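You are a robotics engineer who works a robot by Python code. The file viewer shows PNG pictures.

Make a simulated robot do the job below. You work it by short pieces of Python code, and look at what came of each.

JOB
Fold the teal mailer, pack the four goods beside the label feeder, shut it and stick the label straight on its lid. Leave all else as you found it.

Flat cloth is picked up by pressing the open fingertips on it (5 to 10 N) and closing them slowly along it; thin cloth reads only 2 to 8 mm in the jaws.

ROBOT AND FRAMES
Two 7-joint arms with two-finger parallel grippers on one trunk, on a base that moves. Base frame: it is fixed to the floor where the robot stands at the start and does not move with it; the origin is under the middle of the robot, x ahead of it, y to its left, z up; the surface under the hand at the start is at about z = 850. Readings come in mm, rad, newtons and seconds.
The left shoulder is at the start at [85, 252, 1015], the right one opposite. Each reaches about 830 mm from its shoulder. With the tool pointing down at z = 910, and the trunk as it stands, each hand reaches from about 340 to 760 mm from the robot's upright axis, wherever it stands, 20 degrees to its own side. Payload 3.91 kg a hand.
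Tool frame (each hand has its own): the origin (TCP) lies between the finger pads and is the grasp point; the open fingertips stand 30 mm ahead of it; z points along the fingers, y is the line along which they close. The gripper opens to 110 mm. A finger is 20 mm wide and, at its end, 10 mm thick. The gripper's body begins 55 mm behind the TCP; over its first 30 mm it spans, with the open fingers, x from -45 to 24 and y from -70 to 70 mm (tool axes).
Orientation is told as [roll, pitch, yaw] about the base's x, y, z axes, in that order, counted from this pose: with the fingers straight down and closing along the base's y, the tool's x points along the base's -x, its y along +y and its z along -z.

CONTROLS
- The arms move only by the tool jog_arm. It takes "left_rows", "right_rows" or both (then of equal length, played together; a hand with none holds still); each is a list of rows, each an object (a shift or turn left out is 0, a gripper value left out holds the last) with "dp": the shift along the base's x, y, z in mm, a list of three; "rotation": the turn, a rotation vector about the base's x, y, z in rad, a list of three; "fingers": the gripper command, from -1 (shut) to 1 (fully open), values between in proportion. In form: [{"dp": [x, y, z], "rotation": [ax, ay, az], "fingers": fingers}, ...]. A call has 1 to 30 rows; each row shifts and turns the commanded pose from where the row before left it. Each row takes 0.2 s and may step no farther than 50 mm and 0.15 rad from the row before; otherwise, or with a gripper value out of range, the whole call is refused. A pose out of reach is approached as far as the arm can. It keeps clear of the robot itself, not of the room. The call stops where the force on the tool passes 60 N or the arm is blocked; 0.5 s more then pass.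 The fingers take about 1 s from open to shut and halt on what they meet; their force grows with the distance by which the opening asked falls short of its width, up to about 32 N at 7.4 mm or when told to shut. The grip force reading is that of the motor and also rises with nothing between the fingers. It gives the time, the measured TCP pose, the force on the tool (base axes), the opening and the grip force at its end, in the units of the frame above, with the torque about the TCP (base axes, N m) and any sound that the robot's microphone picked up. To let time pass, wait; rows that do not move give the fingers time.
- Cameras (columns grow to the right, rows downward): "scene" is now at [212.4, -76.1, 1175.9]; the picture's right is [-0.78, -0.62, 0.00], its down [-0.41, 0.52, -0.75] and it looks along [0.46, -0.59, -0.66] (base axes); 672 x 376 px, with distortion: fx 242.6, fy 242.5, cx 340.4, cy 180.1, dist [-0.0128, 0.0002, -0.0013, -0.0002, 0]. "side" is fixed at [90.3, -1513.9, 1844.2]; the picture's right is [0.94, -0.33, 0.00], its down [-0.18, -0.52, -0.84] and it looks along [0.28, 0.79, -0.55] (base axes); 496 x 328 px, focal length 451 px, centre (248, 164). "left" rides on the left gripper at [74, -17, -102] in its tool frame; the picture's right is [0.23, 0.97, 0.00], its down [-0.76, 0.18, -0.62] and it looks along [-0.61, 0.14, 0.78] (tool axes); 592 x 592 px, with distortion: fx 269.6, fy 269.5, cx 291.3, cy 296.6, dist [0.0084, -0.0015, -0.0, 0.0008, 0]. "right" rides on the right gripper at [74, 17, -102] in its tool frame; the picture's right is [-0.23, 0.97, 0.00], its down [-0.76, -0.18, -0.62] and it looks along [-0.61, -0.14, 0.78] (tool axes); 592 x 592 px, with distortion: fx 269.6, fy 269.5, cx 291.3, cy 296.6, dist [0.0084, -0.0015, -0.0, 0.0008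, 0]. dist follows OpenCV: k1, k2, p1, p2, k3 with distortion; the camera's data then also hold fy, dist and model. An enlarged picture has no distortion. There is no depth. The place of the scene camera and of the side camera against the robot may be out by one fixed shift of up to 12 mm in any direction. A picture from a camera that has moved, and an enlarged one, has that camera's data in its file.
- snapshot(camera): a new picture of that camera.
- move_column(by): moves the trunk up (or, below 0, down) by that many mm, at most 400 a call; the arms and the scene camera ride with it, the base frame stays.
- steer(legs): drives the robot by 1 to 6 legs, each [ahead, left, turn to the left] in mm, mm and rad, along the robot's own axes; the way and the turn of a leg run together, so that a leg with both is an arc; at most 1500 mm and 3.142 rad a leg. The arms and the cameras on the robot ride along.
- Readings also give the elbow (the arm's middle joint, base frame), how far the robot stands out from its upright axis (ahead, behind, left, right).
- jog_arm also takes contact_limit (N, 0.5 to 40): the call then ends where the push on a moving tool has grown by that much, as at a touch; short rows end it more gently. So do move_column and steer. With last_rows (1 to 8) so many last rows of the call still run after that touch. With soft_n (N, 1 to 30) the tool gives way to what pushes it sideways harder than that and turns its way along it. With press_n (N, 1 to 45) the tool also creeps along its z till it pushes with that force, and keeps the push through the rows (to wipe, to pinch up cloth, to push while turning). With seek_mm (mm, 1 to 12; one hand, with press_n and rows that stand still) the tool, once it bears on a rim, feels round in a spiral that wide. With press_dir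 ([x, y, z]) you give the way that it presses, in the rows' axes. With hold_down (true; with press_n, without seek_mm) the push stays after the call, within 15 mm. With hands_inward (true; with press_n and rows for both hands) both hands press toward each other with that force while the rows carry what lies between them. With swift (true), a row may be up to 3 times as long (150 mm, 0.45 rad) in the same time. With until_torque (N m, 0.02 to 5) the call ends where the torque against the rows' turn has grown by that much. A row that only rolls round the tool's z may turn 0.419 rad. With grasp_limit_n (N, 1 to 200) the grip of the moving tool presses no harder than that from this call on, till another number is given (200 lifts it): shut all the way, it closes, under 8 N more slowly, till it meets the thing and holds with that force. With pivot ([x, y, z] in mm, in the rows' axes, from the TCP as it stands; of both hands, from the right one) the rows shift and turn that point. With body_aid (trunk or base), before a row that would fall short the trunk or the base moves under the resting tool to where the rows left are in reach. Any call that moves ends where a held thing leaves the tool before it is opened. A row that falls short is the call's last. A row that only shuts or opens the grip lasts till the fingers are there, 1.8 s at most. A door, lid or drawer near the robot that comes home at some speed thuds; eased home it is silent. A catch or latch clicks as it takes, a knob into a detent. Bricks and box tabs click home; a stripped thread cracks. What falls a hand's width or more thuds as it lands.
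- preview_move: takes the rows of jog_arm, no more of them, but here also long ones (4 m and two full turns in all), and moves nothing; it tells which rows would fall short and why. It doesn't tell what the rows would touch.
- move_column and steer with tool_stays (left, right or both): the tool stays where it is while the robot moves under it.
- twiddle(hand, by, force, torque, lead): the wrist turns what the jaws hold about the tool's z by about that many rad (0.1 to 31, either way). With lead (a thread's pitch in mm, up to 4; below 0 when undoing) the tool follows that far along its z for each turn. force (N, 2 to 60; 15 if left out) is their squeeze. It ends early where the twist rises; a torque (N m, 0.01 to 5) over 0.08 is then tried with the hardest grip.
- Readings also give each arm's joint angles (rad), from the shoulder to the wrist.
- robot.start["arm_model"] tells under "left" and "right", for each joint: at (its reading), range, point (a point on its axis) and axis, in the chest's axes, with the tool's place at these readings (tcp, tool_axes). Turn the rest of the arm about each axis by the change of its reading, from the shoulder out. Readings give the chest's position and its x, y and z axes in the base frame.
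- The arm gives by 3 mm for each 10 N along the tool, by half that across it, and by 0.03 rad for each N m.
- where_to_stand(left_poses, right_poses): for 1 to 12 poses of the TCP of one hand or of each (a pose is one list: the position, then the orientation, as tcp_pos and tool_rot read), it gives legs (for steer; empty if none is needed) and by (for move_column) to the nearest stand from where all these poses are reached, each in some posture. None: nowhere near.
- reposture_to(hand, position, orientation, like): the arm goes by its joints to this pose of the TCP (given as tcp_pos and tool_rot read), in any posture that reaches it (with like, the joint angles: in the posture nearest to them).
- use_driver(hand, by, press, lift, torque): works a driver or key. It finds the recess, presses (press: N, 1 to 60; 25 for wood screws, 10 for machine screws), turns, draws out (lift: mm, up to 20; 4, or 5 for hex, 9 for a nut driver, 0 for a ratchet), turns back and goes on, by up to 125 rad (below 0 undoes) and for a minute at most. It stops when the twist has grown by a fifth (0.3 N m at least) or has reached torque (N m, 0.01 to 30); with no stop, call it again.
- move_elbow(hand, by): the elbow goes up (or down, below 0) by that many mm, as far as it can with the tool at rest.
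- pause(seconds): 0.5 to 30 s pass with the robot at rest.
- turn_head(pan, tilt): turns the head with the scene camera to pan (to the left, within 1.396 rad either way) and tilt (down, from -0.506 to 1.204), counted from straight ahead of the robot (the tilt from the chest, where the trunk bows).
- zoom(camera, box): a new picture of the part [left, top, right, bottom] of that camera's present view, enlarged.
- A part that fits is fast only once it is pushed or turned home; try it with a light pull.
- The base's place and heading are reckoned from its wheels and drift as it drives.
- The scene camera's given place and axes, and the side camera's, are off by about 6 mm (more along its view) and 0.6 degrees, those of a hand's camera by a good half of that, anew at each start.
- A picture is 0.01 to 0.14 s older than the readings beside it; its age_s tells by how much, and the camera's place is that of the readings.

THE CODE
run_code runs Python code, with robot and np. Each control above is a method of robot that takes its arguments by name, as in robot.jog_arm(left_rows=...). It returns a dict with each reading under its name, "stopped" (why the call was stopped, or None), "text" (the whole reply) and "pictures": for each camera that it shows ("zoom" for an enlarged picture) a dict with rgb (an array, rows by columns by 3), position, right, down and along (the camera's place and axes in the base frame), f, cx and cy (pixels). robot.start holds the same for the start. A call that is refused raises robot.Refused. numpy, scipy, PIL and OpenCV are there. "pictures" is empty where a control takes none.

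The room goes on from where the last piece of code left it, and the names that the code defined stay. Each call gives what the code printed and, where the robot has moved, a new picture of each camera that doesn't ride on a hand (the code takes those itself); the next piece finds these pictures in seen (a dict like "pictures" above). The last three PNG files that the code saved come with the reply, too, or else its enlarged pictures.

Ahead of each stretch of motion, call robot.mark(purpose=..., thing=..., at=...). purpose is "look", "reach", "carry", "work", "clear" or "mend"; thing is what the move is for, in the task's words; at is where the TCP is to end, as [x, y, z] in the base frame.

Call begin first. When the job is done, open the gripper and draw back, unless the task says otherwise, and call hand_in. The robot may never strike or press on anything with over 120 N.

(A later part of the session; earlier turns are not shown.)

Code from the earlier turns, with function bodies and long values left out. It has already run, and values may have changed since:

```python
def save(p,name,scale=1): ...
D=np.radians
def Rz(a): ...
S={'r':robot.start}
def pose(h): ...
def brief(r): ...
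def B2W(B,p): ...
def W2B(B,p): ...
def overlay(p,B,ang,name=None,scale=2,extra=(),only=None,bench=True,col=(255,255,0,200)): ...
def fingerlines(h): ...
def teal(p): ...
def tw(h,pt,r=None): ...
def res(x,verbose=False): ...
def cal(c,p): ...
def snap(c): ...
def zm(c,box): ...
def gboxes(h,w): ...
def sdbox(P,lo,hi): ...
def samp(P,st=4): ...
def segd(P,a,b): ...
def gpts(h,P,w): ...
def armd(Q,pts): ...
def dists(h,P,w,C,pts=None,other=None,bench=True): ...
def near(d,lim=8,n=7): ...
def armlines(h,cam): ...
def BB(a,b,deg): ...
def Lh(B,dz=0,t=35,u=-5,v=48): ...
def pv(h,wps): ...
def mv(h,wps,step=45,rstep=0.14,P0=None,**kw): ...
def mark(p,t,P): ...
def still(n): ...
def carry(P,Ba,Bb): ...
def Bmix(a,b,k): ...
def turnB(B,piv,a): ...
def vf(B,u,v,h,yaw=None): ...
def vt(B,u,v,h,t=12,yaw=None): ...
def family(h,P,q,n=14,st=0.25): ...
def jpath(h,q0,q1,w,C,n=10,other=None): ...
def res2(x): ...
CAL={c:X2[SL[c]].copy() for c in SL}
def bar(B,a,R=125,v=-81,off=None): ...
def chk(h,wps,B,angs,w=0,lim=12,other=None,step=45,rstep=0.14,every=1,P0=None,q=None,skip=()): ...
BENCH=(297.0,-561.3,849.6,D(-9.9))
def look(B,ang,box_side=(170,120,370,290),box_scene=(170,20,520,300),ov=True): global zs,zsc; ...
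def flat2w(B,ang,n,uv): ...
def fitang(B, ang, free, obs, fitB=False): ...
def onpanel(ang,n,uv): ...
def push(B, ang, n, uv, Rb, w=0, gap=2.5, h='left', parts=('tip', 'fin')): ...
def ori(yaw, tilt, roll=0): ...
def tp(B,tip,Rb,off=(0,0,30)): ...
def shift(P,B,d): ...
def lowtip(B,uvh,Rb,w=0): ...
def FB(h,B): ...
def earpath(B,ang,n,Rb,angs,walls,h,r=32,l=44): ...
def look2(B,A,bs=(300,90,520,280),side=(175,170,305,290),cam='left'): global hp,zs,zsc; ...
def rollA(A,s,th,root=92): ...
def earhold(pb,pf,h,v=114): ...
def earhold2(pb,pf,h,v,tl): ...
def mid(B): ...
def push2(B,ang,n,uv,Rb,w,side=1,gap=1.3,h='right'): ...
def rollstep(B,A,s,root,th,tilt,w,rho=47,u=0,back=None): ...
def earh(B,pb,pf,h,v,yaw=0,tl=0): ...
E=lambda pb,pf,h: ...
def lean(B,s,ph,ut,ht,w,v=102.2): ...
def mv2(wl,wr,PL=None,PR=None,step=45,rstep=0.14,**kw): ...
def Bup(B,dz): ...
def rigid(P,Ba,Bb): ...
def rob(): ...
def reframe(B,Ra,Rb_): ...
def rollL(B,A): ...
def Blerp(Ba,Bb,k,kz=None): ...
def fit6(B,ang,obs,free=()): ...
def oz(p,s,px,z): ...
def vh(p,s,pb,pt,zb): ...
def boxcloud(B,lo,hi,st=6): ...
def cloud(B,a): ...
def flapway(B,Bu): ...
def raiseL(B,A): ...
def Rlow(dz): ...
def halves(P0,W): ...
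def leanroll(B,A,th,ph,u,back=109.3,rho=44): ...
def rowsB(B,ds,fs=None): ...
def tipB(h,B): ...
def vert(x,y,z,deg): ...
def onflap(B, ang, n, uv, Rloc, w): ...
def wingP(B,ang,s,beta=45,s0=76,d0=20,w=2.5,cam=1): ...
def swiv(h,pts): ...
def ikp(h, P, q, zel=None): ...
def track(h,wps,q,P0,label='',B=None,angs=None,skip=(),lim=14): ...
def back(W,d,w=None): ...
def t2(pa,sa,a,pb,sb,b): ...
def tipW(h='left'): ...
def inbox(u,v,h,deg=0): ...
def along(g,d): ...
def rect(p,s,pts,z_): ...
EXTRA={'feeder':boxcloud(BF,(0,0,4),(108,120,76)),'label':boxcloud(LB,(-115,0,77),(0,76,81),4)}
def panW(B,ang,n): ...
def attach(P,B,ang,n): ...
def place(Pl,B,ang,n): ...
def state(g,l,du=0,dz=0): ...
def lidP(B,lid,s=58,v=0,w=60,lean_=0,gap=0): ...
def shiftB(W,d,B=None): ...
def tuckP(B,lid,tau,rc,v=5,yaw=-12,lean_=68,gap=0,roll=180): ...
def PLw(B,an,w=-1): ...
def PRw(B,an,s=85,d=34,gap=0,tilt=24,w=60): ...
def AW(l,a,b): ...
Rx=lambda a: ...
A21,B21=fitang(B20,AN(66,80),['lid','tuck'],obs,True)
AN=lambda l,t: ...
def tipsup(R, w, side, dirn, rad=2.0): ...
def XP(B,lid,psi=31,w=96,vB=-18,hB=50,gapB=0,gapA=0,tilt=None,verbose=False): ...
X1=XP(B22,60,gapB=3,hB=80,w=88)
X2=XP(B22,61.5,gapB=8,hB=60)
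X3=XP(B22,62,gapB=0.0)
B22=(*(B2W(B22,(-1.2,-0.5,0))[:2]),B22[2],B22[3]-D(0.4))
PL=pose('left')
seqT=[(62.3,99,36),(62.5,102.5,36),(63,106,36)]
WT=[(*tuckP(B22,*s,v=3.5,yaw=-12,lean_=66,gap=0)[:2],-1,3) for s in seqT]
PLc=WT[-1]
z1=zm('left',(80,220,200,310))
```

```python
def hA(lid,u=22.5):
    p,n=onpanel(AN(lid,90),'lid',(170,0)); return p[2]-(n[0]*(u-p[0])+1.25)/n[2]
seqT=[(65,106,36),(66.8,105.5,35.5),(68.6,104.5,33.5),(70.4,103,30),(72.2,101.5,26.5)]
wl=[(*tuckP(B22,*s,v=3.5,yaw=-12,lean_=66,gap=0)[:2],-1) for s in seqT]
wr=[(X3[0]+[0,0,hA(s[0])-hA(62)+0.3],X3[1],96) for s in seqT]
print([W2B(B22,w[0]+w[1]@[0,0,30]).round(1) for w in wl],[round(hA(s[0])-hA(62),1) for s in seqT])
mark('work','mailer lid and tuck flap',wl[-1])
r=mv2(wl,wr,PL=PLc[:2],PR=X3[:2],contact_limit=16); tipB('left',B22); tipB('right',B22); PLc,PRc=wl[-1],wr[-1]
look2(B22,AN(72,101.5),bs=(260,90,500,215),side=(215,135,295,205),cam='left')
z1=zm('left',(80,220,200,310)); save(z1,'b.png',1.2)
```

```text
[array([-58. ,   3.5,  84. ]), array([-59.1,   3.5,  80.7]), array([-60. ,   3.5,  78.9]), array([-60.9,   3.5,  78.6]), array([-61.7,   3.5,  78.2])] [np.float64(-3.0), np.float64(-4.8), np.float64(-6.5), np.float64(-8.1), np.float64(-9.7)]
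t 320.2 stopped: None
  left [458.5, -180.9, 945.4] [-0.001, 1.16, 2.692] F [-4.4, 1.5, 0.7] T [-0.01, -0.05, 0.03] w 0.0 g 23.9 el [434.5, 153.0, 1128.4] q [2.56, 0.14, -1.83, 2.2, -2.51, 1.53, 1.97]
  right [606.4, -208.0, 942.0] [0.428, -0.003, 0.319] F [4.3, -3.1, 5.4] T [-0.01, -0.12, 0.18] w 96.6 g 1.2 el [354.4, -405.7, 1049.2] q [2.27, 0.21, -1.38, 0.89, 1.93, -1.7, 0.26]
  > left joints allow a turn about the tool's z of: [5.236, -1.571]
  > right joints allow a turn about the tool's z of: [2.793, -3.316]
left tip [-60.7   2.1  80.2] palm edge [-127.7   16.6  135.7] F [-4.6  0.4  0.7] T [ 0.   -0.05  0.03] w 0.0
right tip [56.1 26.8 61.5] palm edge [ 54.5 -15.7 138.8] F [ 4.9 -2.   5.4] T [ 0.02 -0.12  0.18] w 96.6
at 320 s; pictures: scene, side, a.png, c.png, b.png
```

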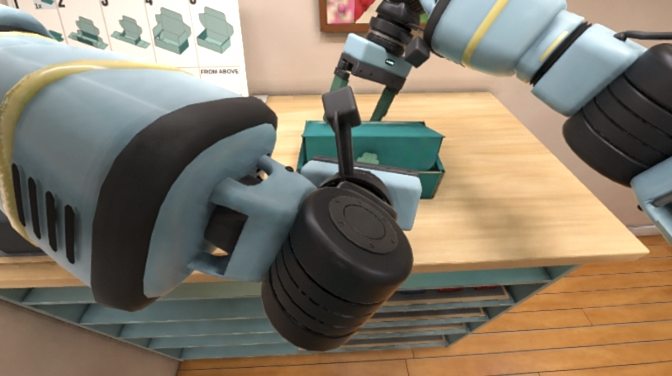

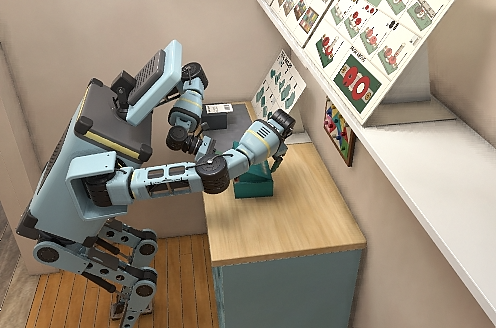

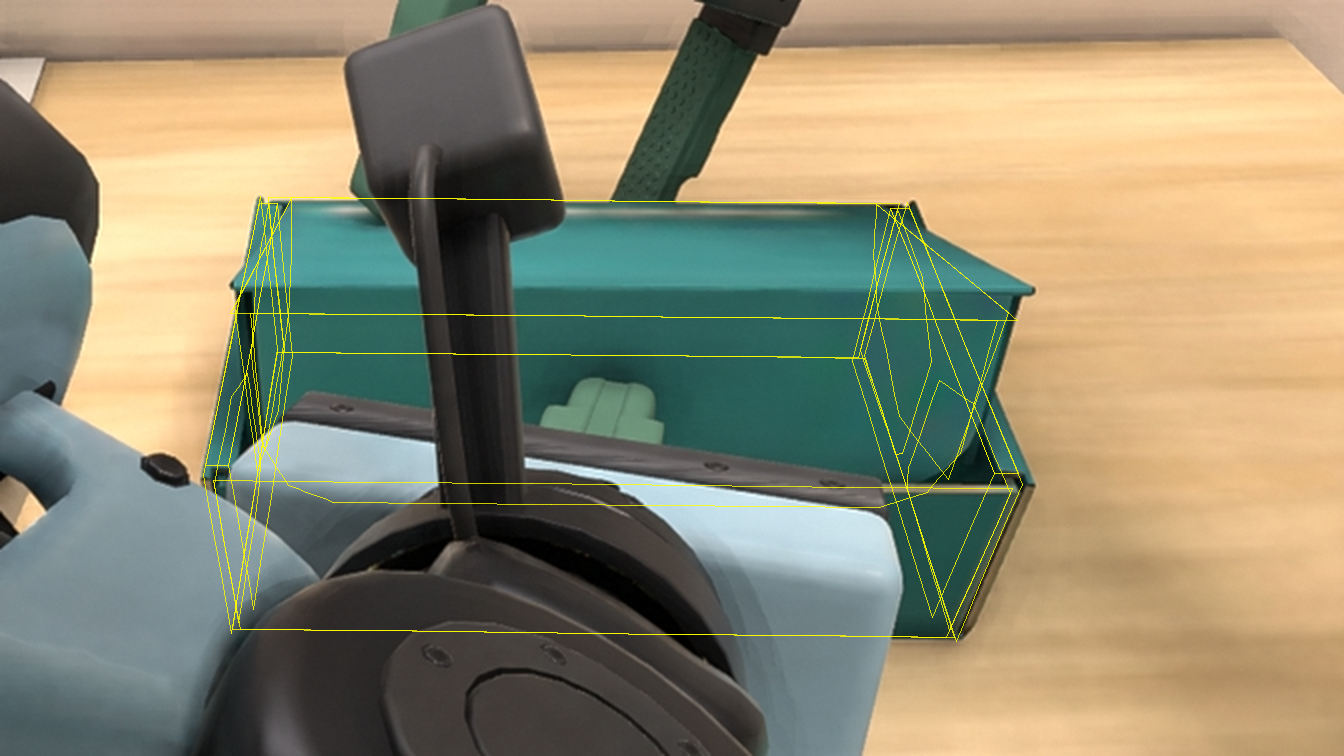

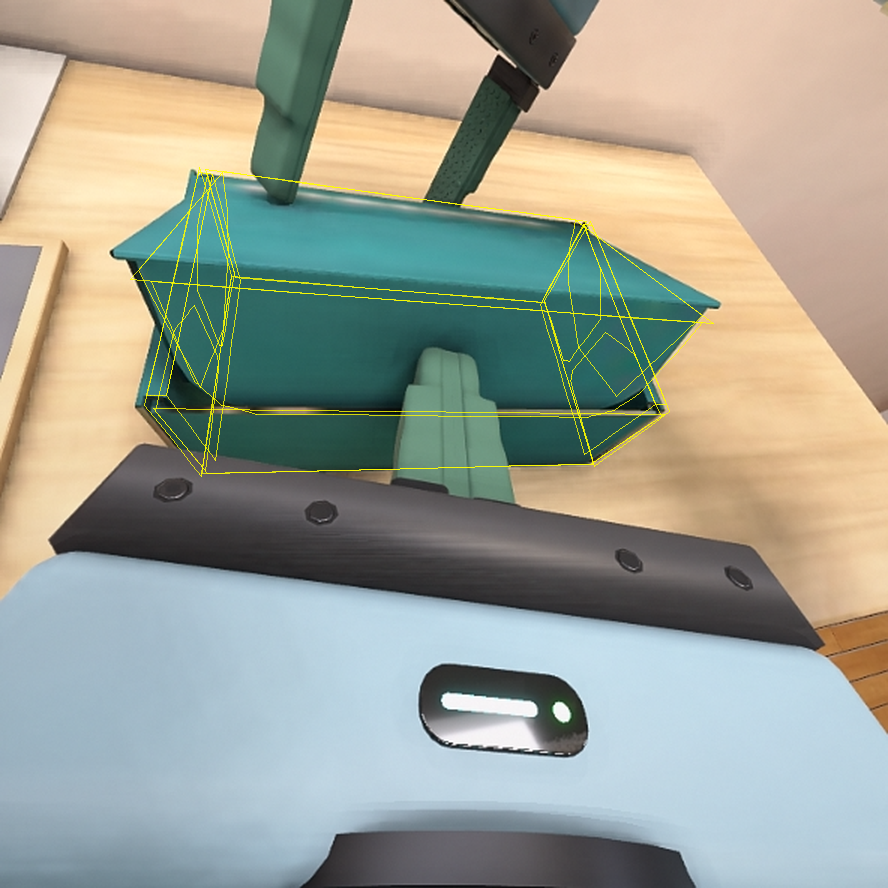

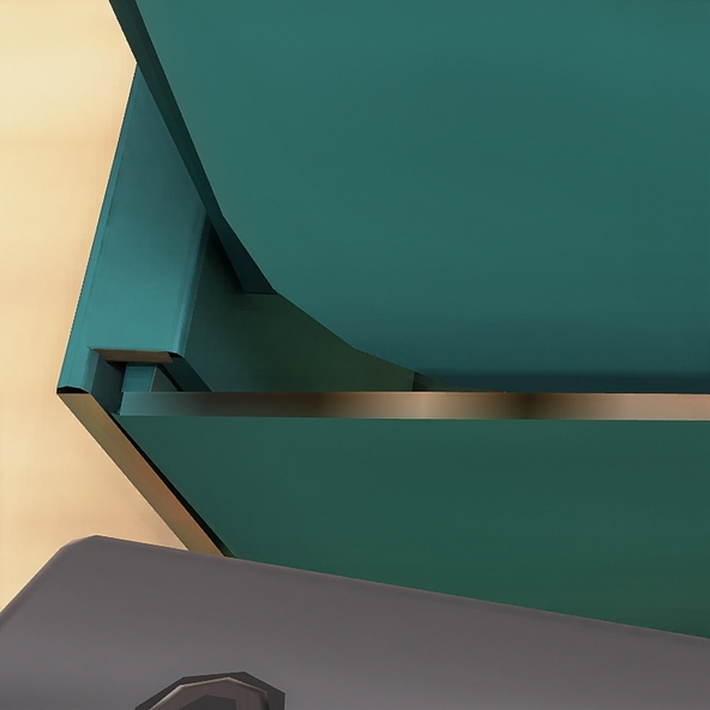

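```python
dl=[(-1.5,0,0),(-3.5,0,0),(-6,0,0.5),(-11,1,2),(-18,3,5),(-26,6,9)]
dz=[-2,-4,-6,-8,-10,-12]
wl=[shiftB(PLc,d,B22) for d in dl]; wr=[(PRc[0]+[0,0,z],PRc[1],96) for z in dz]
mark('work','mailer lid',wr[-1])
r=mv2(wl,wr,PL=PLc[:2],PR=PRc[:2],contact_limit=18); tipB('left',B22); tipB('right',B22); PLc,PRc=wl[-1],wr[-1]
look2(B22,AN(82,96),bs=(260,90,500,215),side=(215,135,295,205),cam='left')
```

```text
t 322.1 stopped: None
  left [435.5, -168.4, 953.4] [-0.001, 1.157, 2.691] F [0.1, -0.7, -0.9] T [-0.01, -0.01, 0.02] w 0.0 g 24.5 el [431.1, 154.7, 1135.0] q [2.58, 0.14, -1.8, 2.28, -2.47, 1.6, 2.0]
  right [604.9, -206.3, 932.7] [0.443, -0.001, 0.323] F [1.2, -1.6, 10.5] T [0.35, 0.13, 0.16] w 97.0 g 2.4 el [357.3, -407.4, 1042.9] q [2.25, 0.22, -1.37, 0.91, 1.93, -1.68, 0.26]
  > left joints allow a turn about the tool's z of: [5.236, -1.571]
  > right joints allow a turn about the tool's z of: [2.793, -3.316]
left tip [-86.    8.9  88.1] palm edge [-152.8   23.4  143.8] F [ 0.3 -0.7 -0.9] T [-0.01 -0.01  0.02] w 0.0
right tip [53.9 28.4 52.4] palm edge [ 53.2 -15.  129.2] F [ 1.5 -1.3 10.5] T [0.31 0.21 0.16] w 97.0
at 322 s; pictures: scene, side, a.png, b.png, c.png
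```

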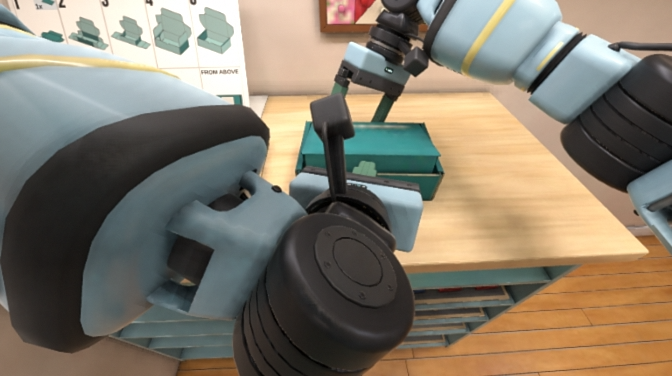

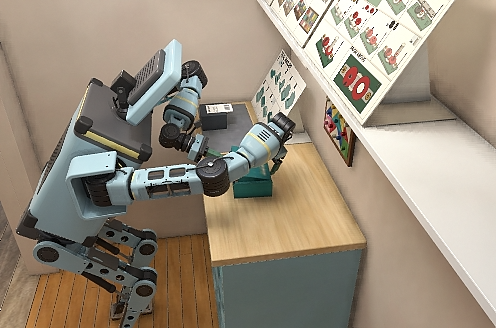

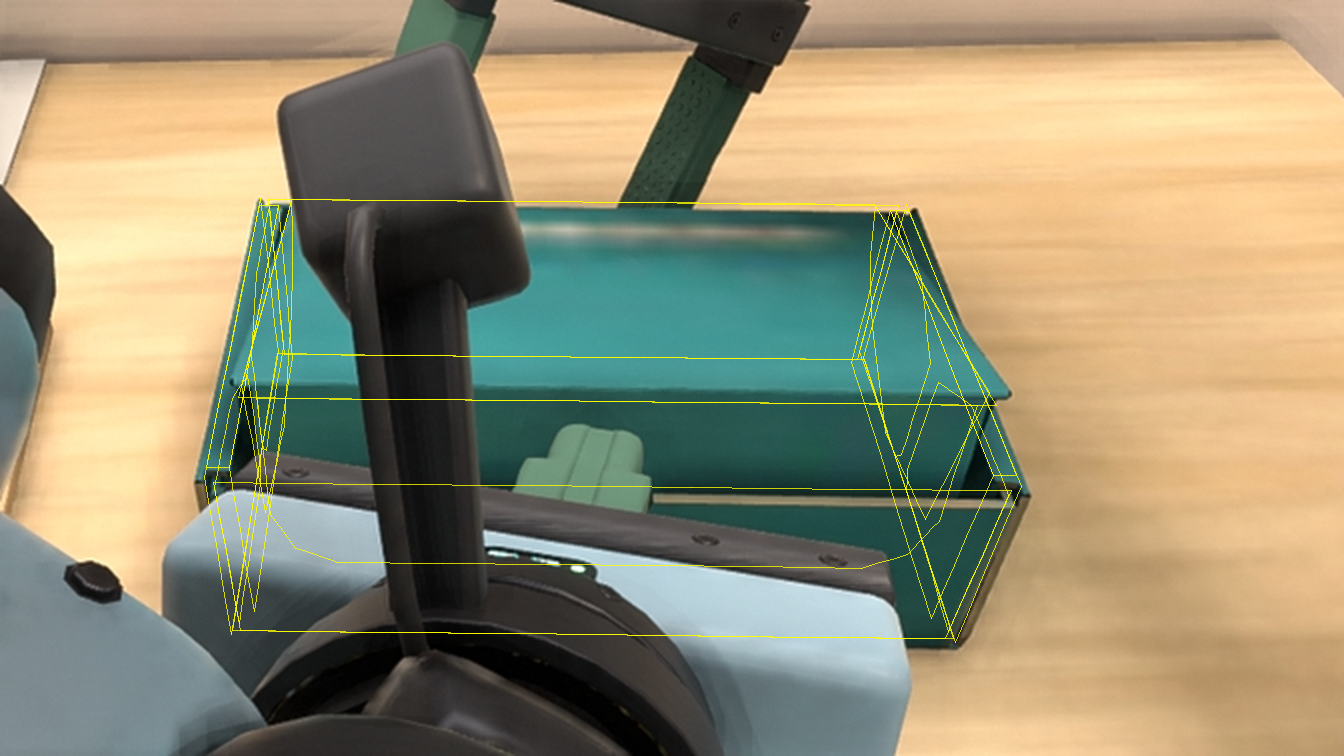

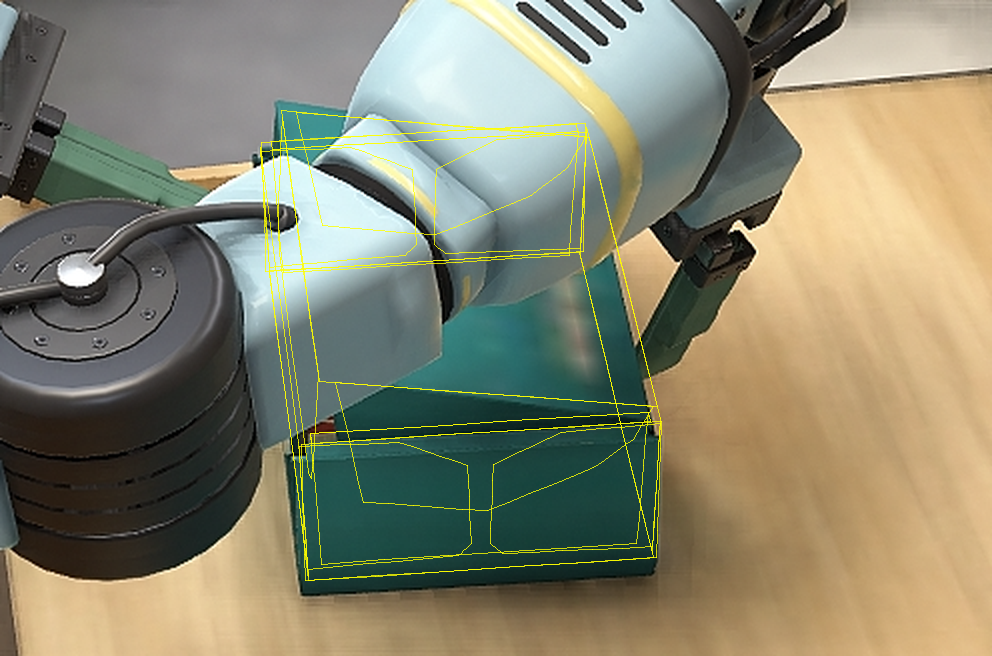

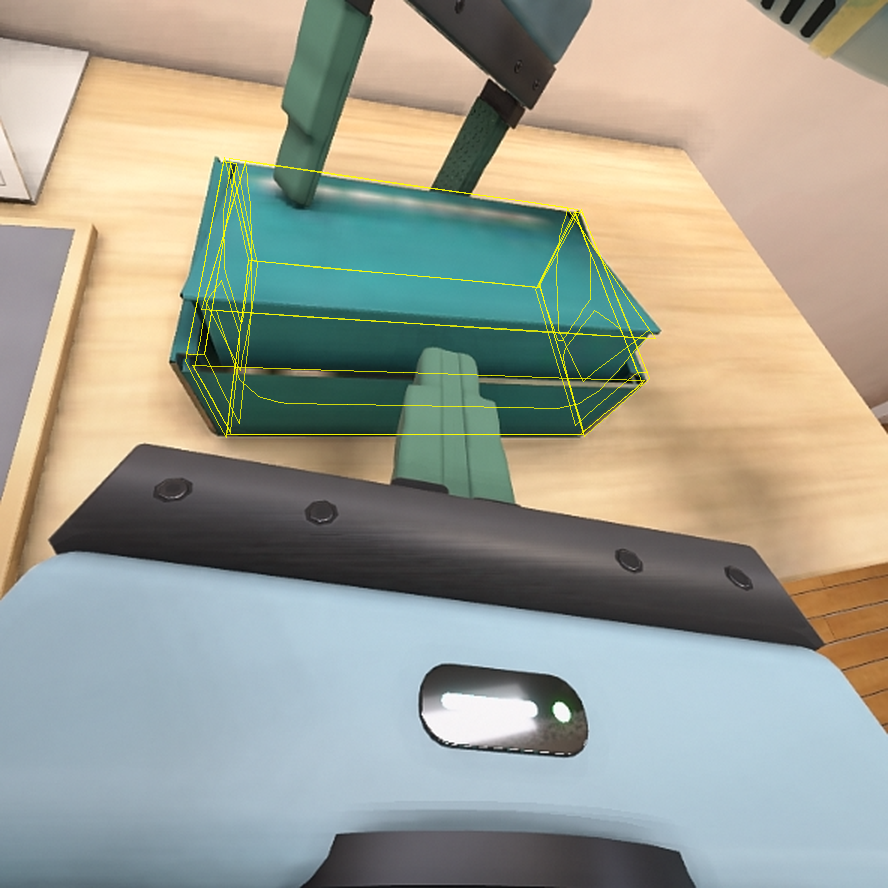

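```python
mark('work','mailer lid',PRc[0]+[0,0,-10])
r=brief(robot.jog_arm(right_rows=still(10),press_n=18,press_dir=[0,0,-1],hold_down=True)); tipB('left',B22); tipB('right',B22)
look2(B22,AN(91.5,90),bs=(260,90,500,215),side=(215,135,295,205),cam='left')
```

```text
t 324.4 stopped: None
  left [435.0, -168.6, 953.6] [-0.003, 1.157, 2.691] F [-0.4, -0.6, 0.4] T [0.0, -0.04, 0.01] w 0.0 g 24.2 el [431.1, 154.7, 1135.0] q [2.58, 0.14, -1.8, 2.28, -2.47, 1.6, 2.0]
  right [604.5, -207.3, 922.5] [0.462, 0.0, 0.318] F [0.6, -1.6, 17.7] T [0.8, 0.36, 0.13] w 97.6 g 4.0 el [356.5, -406.7, 1033.9] q [2.22, 0.22, -1.36, 0.91, 1.92, -1.66, 0.25]
  > right joints allow a turn about the tool's z of: [2.793, -3.142]
left tip [-86.4   8.6  88.3] palm edge [-153.3   23.   144. ] F [-0.2 -0.7  0.4] T [ 0.01 -0.04  0.01] w 0.0
right tip [53.5 27.8 42.4] palm edge [ 53.5 -16.8 118.5] F [ 1.  -1.4 17.7] T [0.69 0.54 0.13] w 97.6
at 324 s; pictures: scene, side, a.png, b.png, c.png
```

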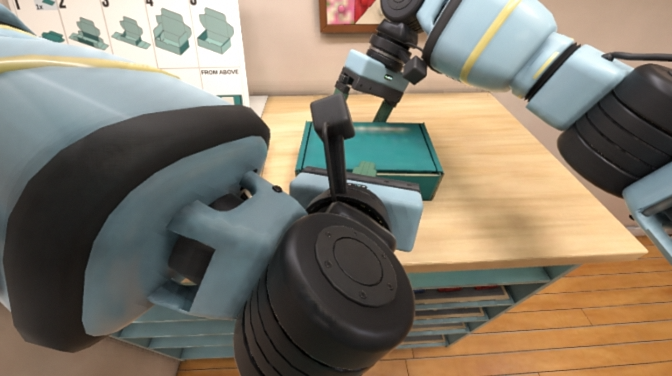

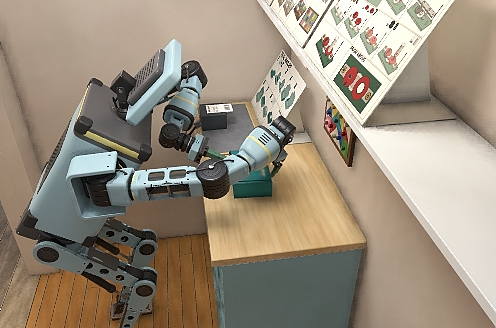

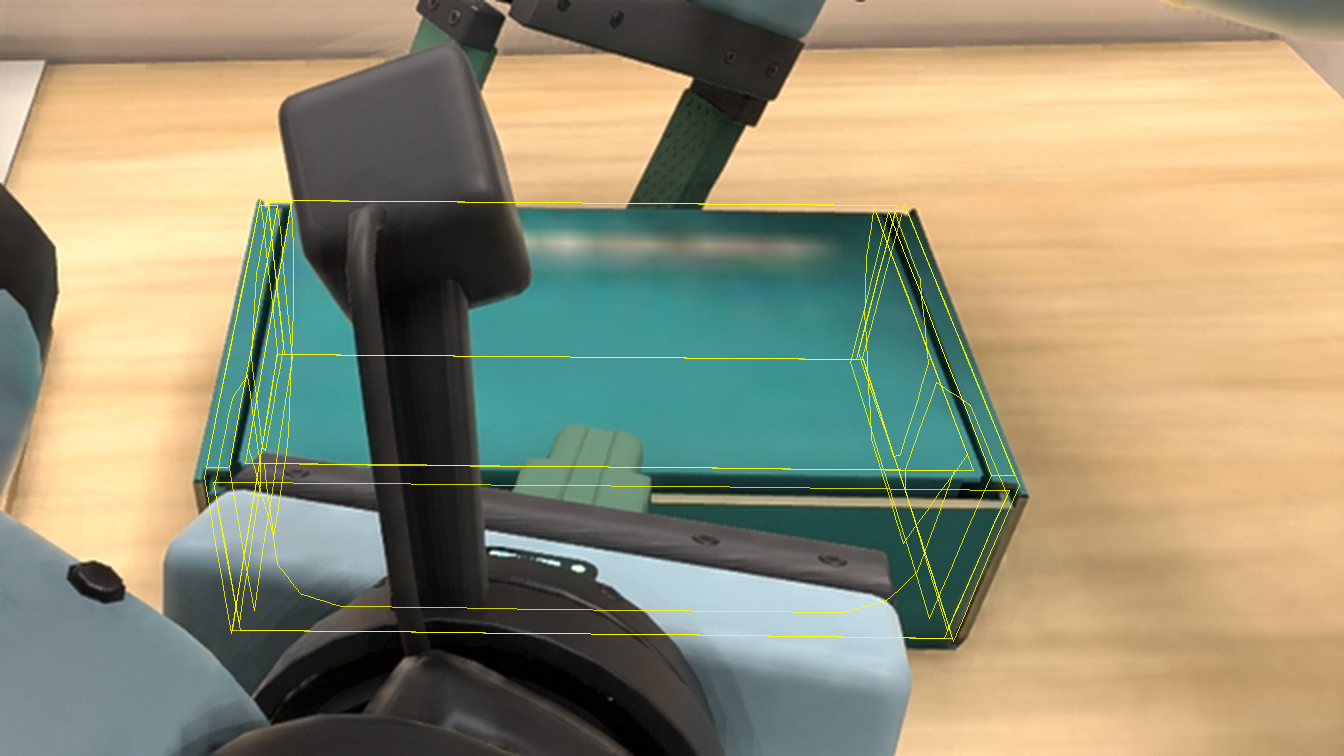

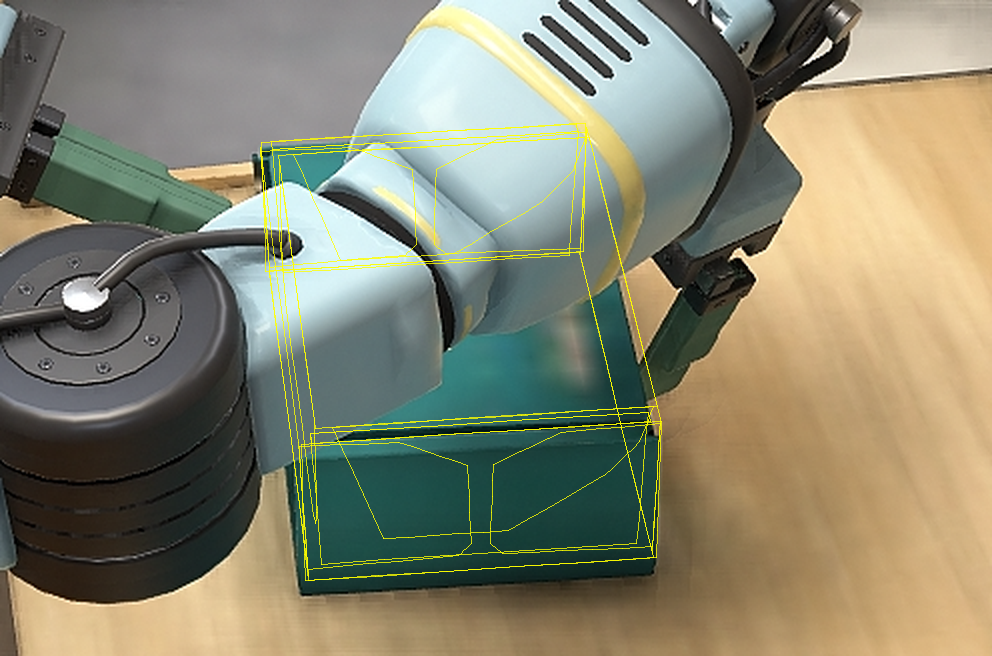

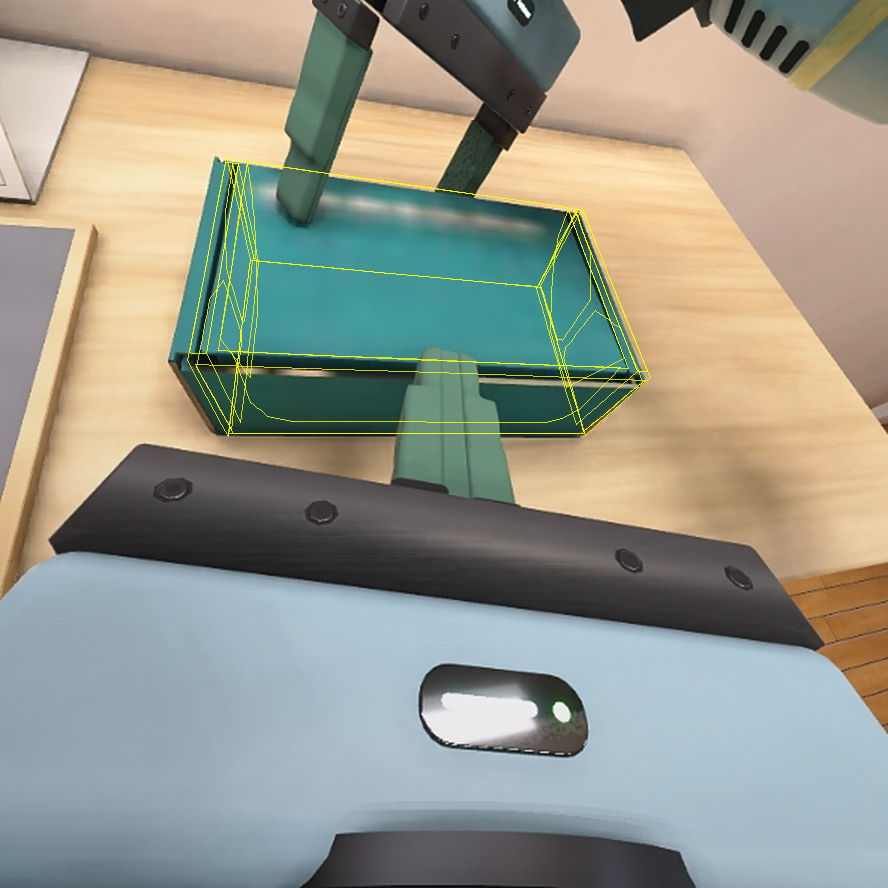

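```python
z1=zm('left',(100,190,190,300)); save(z1,'a.png',1.3)
z2=zm('left',(360,200,450,300)); save(z2,'b.png',1.3)
z3=zm('side',(195,92,250,135)); save(z3,'c.png',2)
print(EXTRA.keys() if 'EXTRA' in globals() else None); print(CAL)
```

```text
dict_keys(['feeder', 'label'])
{'scene': array([ 4.5815293 , -0.28320242,  8.94048565,  1.55865699, -0.83192719,
       -3.3511981 , -3.68686649,  1.1877161 , -2.29299036]), 'side': array([-6.699398  ,  6.44784124, 19.65856344, -4.24832901, -4.58083487,
        2.76862904]), 'left': array([-3.49814018,  2.49189806, -0.13673892, -3.09756793, -4.5657801 ,
       -5.9755961 ]), 'right': array([-1.88982733,  0.55161554,  1.18794668,  1.4631902 ,  5.17208824,
        2.73284204])}
at 324 s; pictures: a.png, b.png, c.png
```

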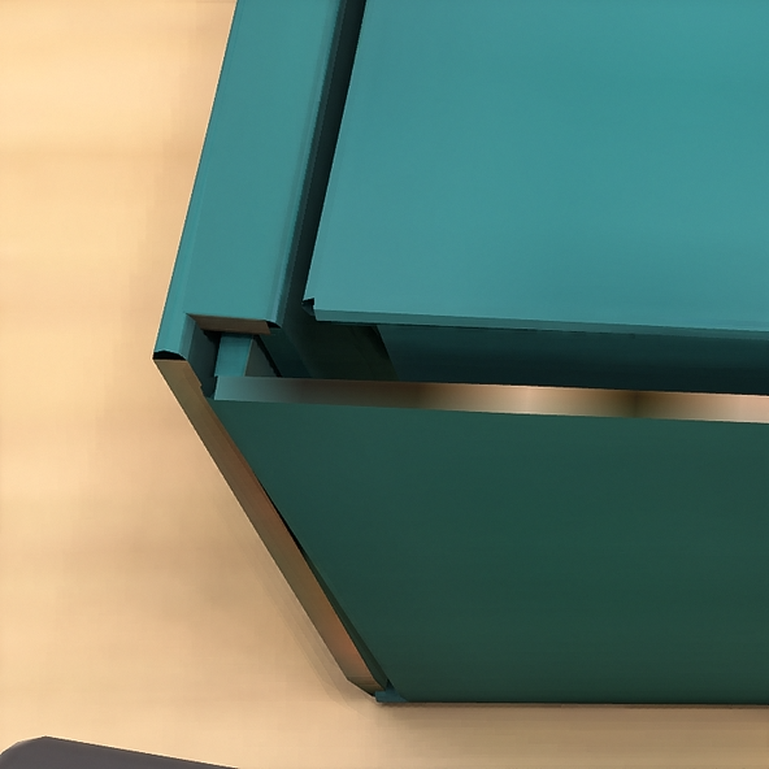

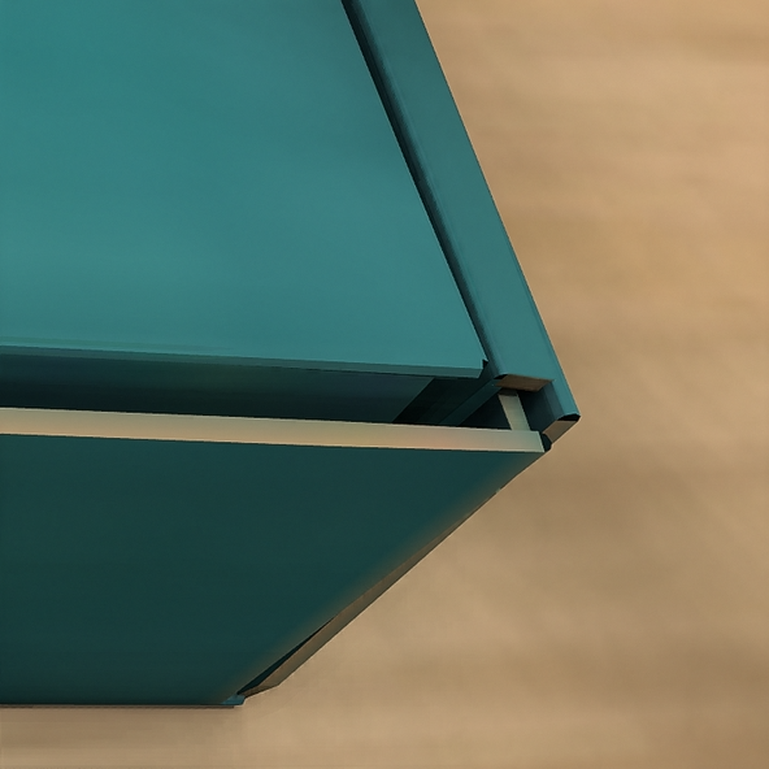

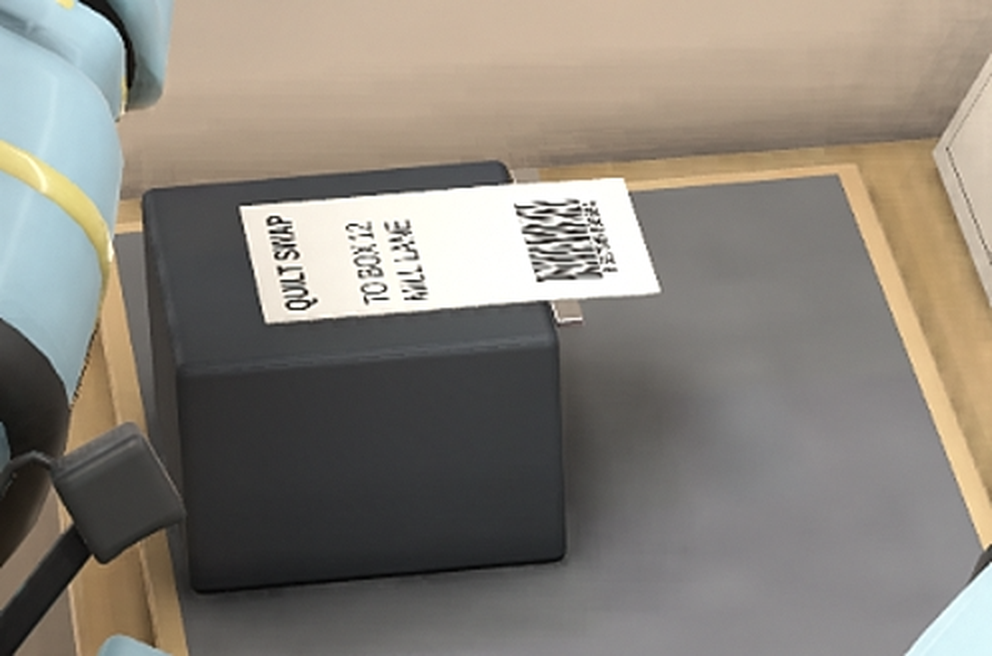

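```python
raw=robot.zoom(camera='left',box=[240,205,350,315])['pictures']['zoom']
fl=fingerlines('left')
im=overlay(raw,None,None,None,1.5,bench=False,extra=fl); im.save('a.png')
im=overlay(cal('left',raw),None,None,None,1.5,bench=False,extra=fl); im.save('b.png')
zsc=zm('scene',(280,105,460,215)); save(zsc,'c.png',2)
```

```text
at 324 s; pictures: a.png, b.png, c.png
```

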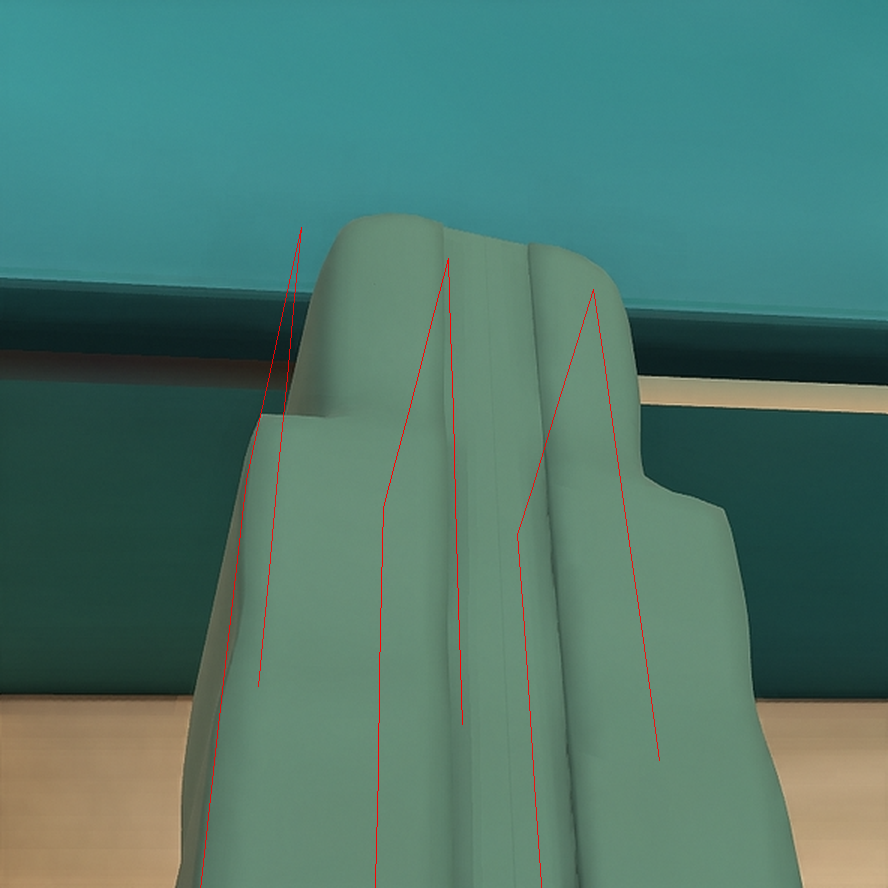

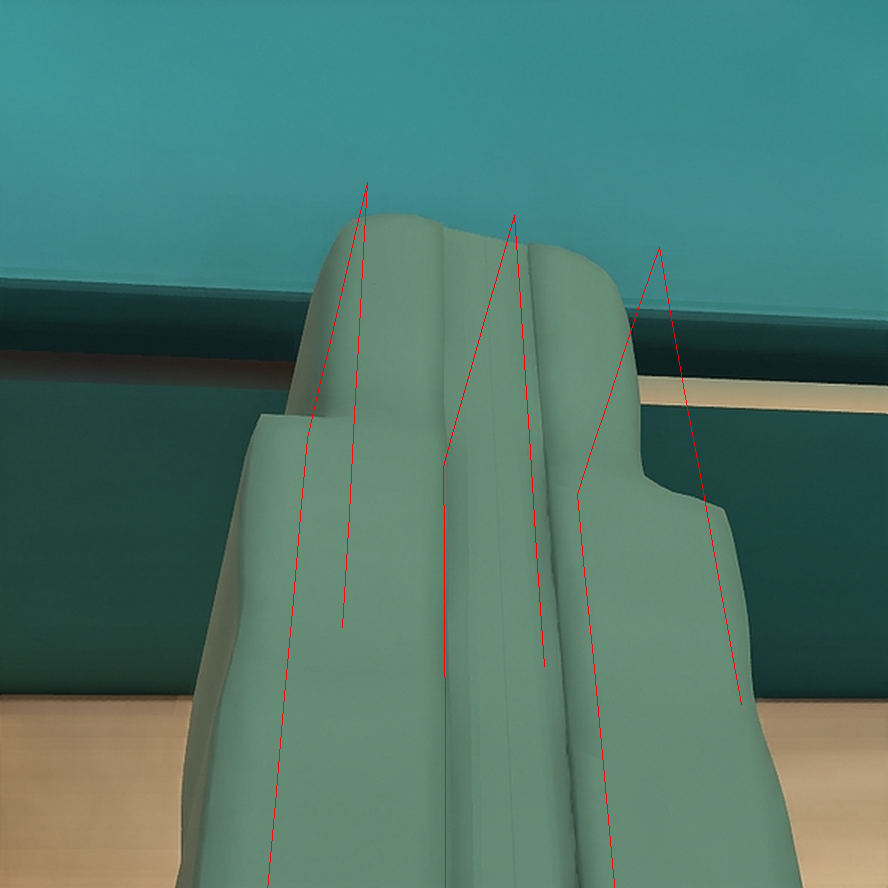

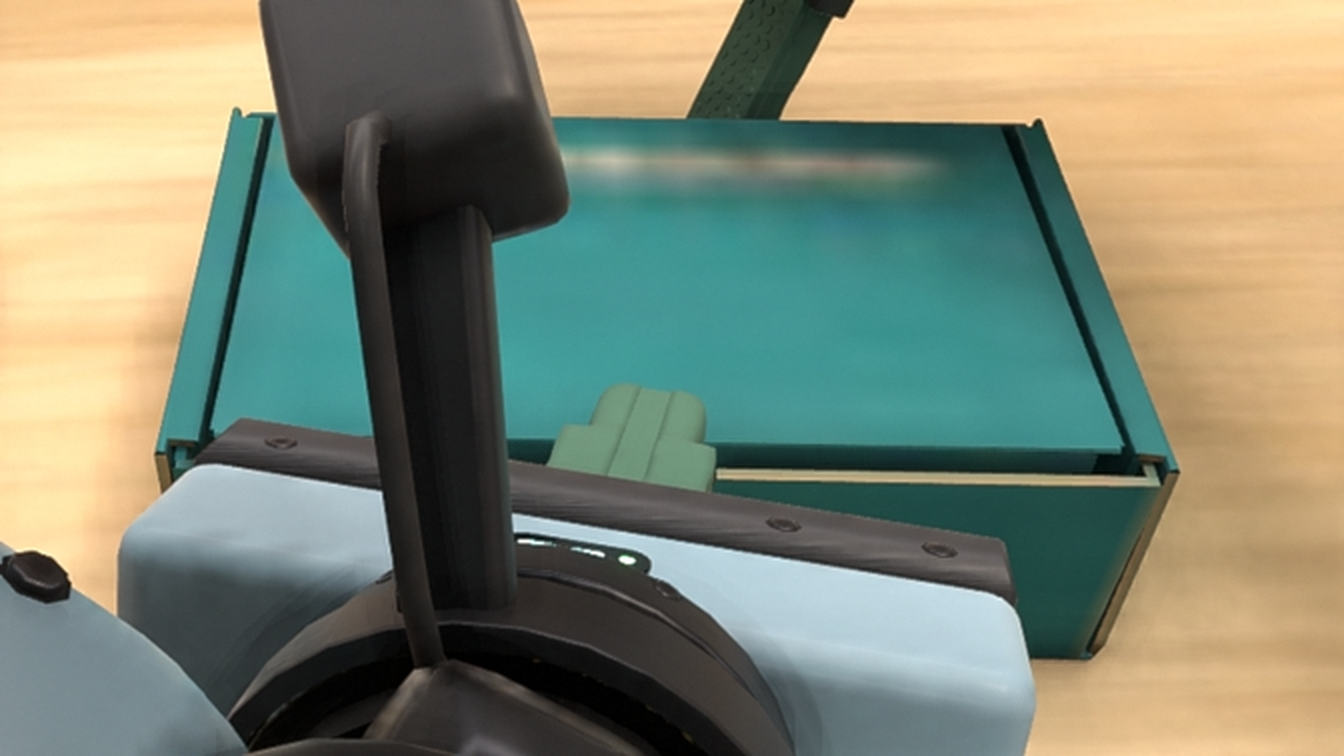

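```python
CAL['left']=CAL['left']+np.array([2.1,-1.45,0,0,0,0])
obs=[(zsc,2,'sideL',(66.8,169.4),(237,111)),(zsc,2,'sideR',(66.8,-169.4),(1037,123)),(zsc,2,'sideL',(-66.8,169.4),(160,454)),(zsc,2,'sideR',(-66.8,-169.4),(1175,472)),(zsc,2,'sideR',(-66.8,-106),(1094,652)),
(zsc,2,'lid',(256,96.5),(215,432)),(zsc,2,'lid',(256,-96.5),(1120,449))]
A23,B23=fitang(B22,AN(91.5,88),['lid'],obs,True); print(np.degrees(B23[3]),W2B(B22,np.array(B23[:3])),W2B(BENCH,np.array(B23[:3])))
LB=(614.0,230.5,931.3,D(-9.2))   # middle of the label's free edge
def LP(u=-9,v=0,h=-4,w=96,L=None): return (*tp(L or LB,(u,v,h),ori(0,0,180)),w)
Hh=LP(h=42)
PL=pose('left')
WL=[(*tp(B22,(-84,45,118),ori(-11,58,180)),30),(*tp(B22,(-62,200,165),ori(-4,32,180)),96),(*tp(B22,(-42,350,150),ori(2,8,180)),96),Hh]
print(W2B(B22,Hh[0]+Hh[1]@[0,0,30]))
q=chk('left',WL+[LP()],B23,A23,w=0,lim=25,other=('right',pose('right'),96),P0=PL)
def layP(u=-47,v=-20,h=63.5,w=None,B=None): return (*tp(B or B23,(u,v,h),ori(0,0,0)),w)
up=LP(u=-25,h=75); end=layP(h=150)
Rs=[Rz(D(-a))@up[1] for a in (45,90,135)]
WC=[up]+[(up[0]*(1-k)+end[0]*k,R,None) for k,R in zip((0.25,0.5,0.75),Rs)]+[end,layP()]
q=chk('left',WC,B23,A23,w=75,lim=20,P0=LP()[:2],q=q,every=3)
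print(pv('left',WL+[LP()]+WC))
```

```text
{'back': 88.5, 'front': 88, 'lid': 90.9, 'tuck': 88, 'eFR': 90, 'eBR': 90, 'eFL': 90, 'eBL': 90, 'sideR': 90, 'stripR': 90, 'inR': 90, 'sideL': 90, 'stripL': 90, 'inL': 90, 'wingL': 90, 'wingR': 90} res 11.0
-14.057984744698992 [-2.90185646 -0.56851072  0.        ] [177.66726382 388.66903254   3.6       ]
[-41.54490797 443.6099462  120.1       ]
1 [-83.  27. 103.] q [2.6, 0.2, -1.7, 2.3, -2.3, 1.5, 1.9]  
2 [-82.  45. 118.] q [2.7, 0.3, -1.7, 2.3, -2.2, 1.5, 1.8]  
3 [-76.  84. 129.] q [2.7, 0.4, -1.6, 2.3, -2.0, 1.4, 1.7]  
4 [-71. 122. 141.] q [2.7, 0.5, -1.6, 2.2, -1.9, 1.4, 1.6]  
5 [-66. 161. 153.] q [2.7, 0.6, -1.6, 2.2, -1.7, 1.4, 1.4]  
6 [-61. 200. 165.] q [2.7, 0.7, -1.6, 2.1, -1.6, 1.5, 1.2]  
7 [-56. 238. 161.] q [2.7, 0.8, -1.6, 2.0, -1.5, 1.5, 1.1]  
8 [-51. 275. 157.] q [2.7, 0.8, -1.6, 1.9, -1.4, 1.6, 1.0]  
9 [-47. 313. 153.] q [2.7, 0.8, -1.6, 1.8, -1.3, 1.7, 0.9]  
10 [-42. 350. 150.] q [2.7, 0.9, -1.7, 1.7, -1.3, 1.7, 0.8]  
11 [-43. 381. 140.] q [2.7, 0.9, -1.7, 1.6, -1.3, 1.8, 0.7]  
12 [-43. 413. 130.] q [2.7, 0.9, -1.7, 1.5, -1.3, 1.8, 0.6]  
13 [-43. 444. 120.] q [2.6, 0.9, -1.7, 1.5, -1.3, 1.8, 0.6]  
14 [-43. 444.  97.] q [2.6, 1.0, -1.7, 1.5, -1.3, 1.8, 0.6]  tip-/label:19 tip+/label:21 tip-/feeder:24 tip+/feeder:24
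15 [-43. 444.  74.] q [2.6, 1.0, -1.7, 1.5, -1.4, 1.7, 0.6]  tip-/feeder:8 tip-/label:8 tip+/feeder:8 tip+/label:12 fin-/label:21 fin+/label:23
2 [-59. 442. 153.] q [2.7, 1.0, -1.7, 1.5, -1.3, 1.9, 0.6]  
3 [-58. 423. 153.] q [2.7, 0.9, -1.7, 1.5, -1.3, 1.9, 0.5]  
6 [-57. 365. 153.] q [2.7, 0.8, -1.6, 1.6, -1.2, 1.9, 0.3]  
8 [-56. 327. 152.] q [2.6, 0.8, -1.6, 1.6, -1.2, 1.9, 0.1]  
9 [-55. 308. 152.] q [2.6, 0.7, -1.6, 1.6, -1.2, 1.9, -0.0]  
12 [-54. 250. 152.] q [2.6, 0.6, -1.5, 1.6, -1.2, 1.8, -0.3]  
14 [-53. 211. 152.] q [2.6, 0.5, -1.5, 1.6, -1.2, 1.8, -0.5]  
15 [-52. 192. 151.] q [2.6, 0.5, -1.5, 1.5, -1.2, 1.8, -0.6]  
18 [-51. 134. 151.] q [2.6, 0.3, -1.5, 1.5, -1.2, 1.8, -0.9]  
20 [-50.  96. 151.] q [2.5, 0.2, -1.4, 1.4, -1.3, 1.8, -1.1]  
21 [-50.  79. 151.] q [2.5, 0.2, -1.4, 1.3, -1.3, 1.8, -1.2]  
24 [-48.  30. 150.] q [2.5, 0.0, -1.4, 1.2, -1.3, 1.8, -1.6]  
27 [-47. -20. 150.] q [2.5, -0.1, -1.4, 1.0, -1.3, 1.9, -2.0]  
29 [-47. -20.  64.] q [2.4, -0.1, -1.5, 1.2, -1.4, 1.7, -1.9]  tip+/lid:-1 tip-/lid:-1 tip-/tuck:4 tip+/tuck:4 tip+/front:11 tip-/front:11
every row is in reach
at 324 s; pictures: scene, side
```

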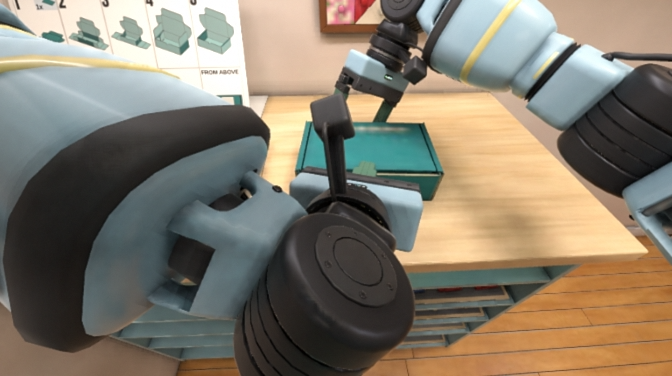

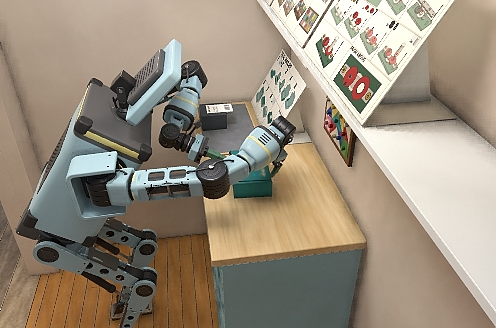

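```python
q=track('left',WL+[LP()]+[(w[0],w[1],75) for w in WC],np.array(S['r']['left_joint angles']),PL)
print(W2B(BENCH,np.array(S['r']['left_elbow'])), W2B(BENCH,np.array(LB[:3])))
```

```text
0 q [2.7, 0.3, -1.7, 2.3, -2.2, 1.5, 1.8] sw 112 el [ -6. 777. 309.]  
 1 q [2.7, 0.7, -1.6, 2.1, -1.6, 1.5, 1.2] sw 100 el [-68. 902. 309.]  
 2 q [2.7, 0.9, -1.7, 1.7, -1.3, 1.7, 0.8] sw 91 el [-88. 940. 280.]  
 3 q [2.6, 0.9, -1.7, 1.5, -1.3, 1.8, 0.6] sw 90 el [-101.  961.  258.]  
 4 q [2.6, 1.0, -1.7, 1.5, -1.4, 1.7, 0.6] sw 91 el [-104.  970.  240.]  
 5 q [2.7, 1.0, -1.7, 1.5, -1.3, 1.9, 0.6] sw 88 el [-108.  962.  269.]  
 6 q [2.6, 0.8, -1.6, 1.6, -1.2, 1.9, 0.1] sw 91 el [-67. 920. 279.]  
 7 q [2.6, 0.5, -1.5, 1.6, -1.2, 1.8, -0.5] sw 93 el [-22. 850. 285.]  
 8 q [2.5, 0.2, -1.4, 1.4, -1.3, 1.8, -1.1] sw 93 el [  9. 755. 285.]  
 9 q [2.5, -0.1, -1.4, 1.0, -1.3, 1.9, -2.0] sw 93 el [  6. 639. 280.]  
 10 q [2.4, -0.1, -1.5, 1.2, -1.4, 1.7, -1.9] sw 92 el [ 23. 657. 235.]  
[  9.00192484 728.39396987 285.4       ] [176.14619479 834.51108924  81.7       ]
at 324 s; pictures: none, as the robot has not moved
```

```python
mark('reach','label',LP())
r=mv('left',WL,P0=PL); tipB('left',LB); tipB('right',B23); print(W2B(BENCH,np.array(S['r']['left_elbow'])))
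def labpoly(L,n=113,w=75.7): return B2W(L,np.array([[0,-w/2,0],[0,w/2,0],[-n,w/2,0],[-n,-w/2,0],[0,-w/2,0]]))
hp=snap('left'); overlay(hp,None,None,'a.png',1.5,bench=False,extra=fingerlines('left')+[labpoly(LB)])
zsc=zm('scene',(0,60,200,230)); overlay(zsc,None,None,'b.png',2,bench=False,extra=fingerlines('left')+[labpoly(LB)])
zs=zm('side',(195,85,250,135)); overlay(zs,None,None,'c.png',2,bench=False,extra=fingerlines('left')+[labpoly(LB)])
```

```text
t 327.4 stopped: None
  left [605.1, 229.5, 1004.2] [-0.001, 0.001, 2.981] F [1.4, 0.0, -0.2] T [0.02, -0.01, 0.02] w 95.7 g 0.0 el [363.4, 403.1, 1102.4] q [2.6, 0.94, -1.66, 1.47, -1.35, 1.85, 0.56]
  right [604.6, -207.2, 922.2] [0.464, -0.001, 0.319] F [1.2, -1.9, 17.8] T [0.91, 0.36, 0.14] w 97.6 g 3.7 el [356.5, -406.7, 1033.9] q [2.22, 0.22, -1.36, 0.91, 1.93, -1.66, 0.25]
  > left joints allow a turn about the tool's z of: [3.491, -2.443]
left tip [-8.6 -2.4 42.9] palm edge [ 14.8  -2.5 127.9] F [ 1.4  0.2 -0.2] T [ 0.02 -0.01  0.02] w 95.7
right tip [56.2 29.  42.2] palm edge [ 56.6 -15.7 118.2] F [ 1.6 -1.6 17.8] T [0.8  0.57 0.14] w 97.6
[-100.39716505  961.4555264   252.8       ]
at 327 s; pictures: scene, side, a.png, b.png, c.png
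```

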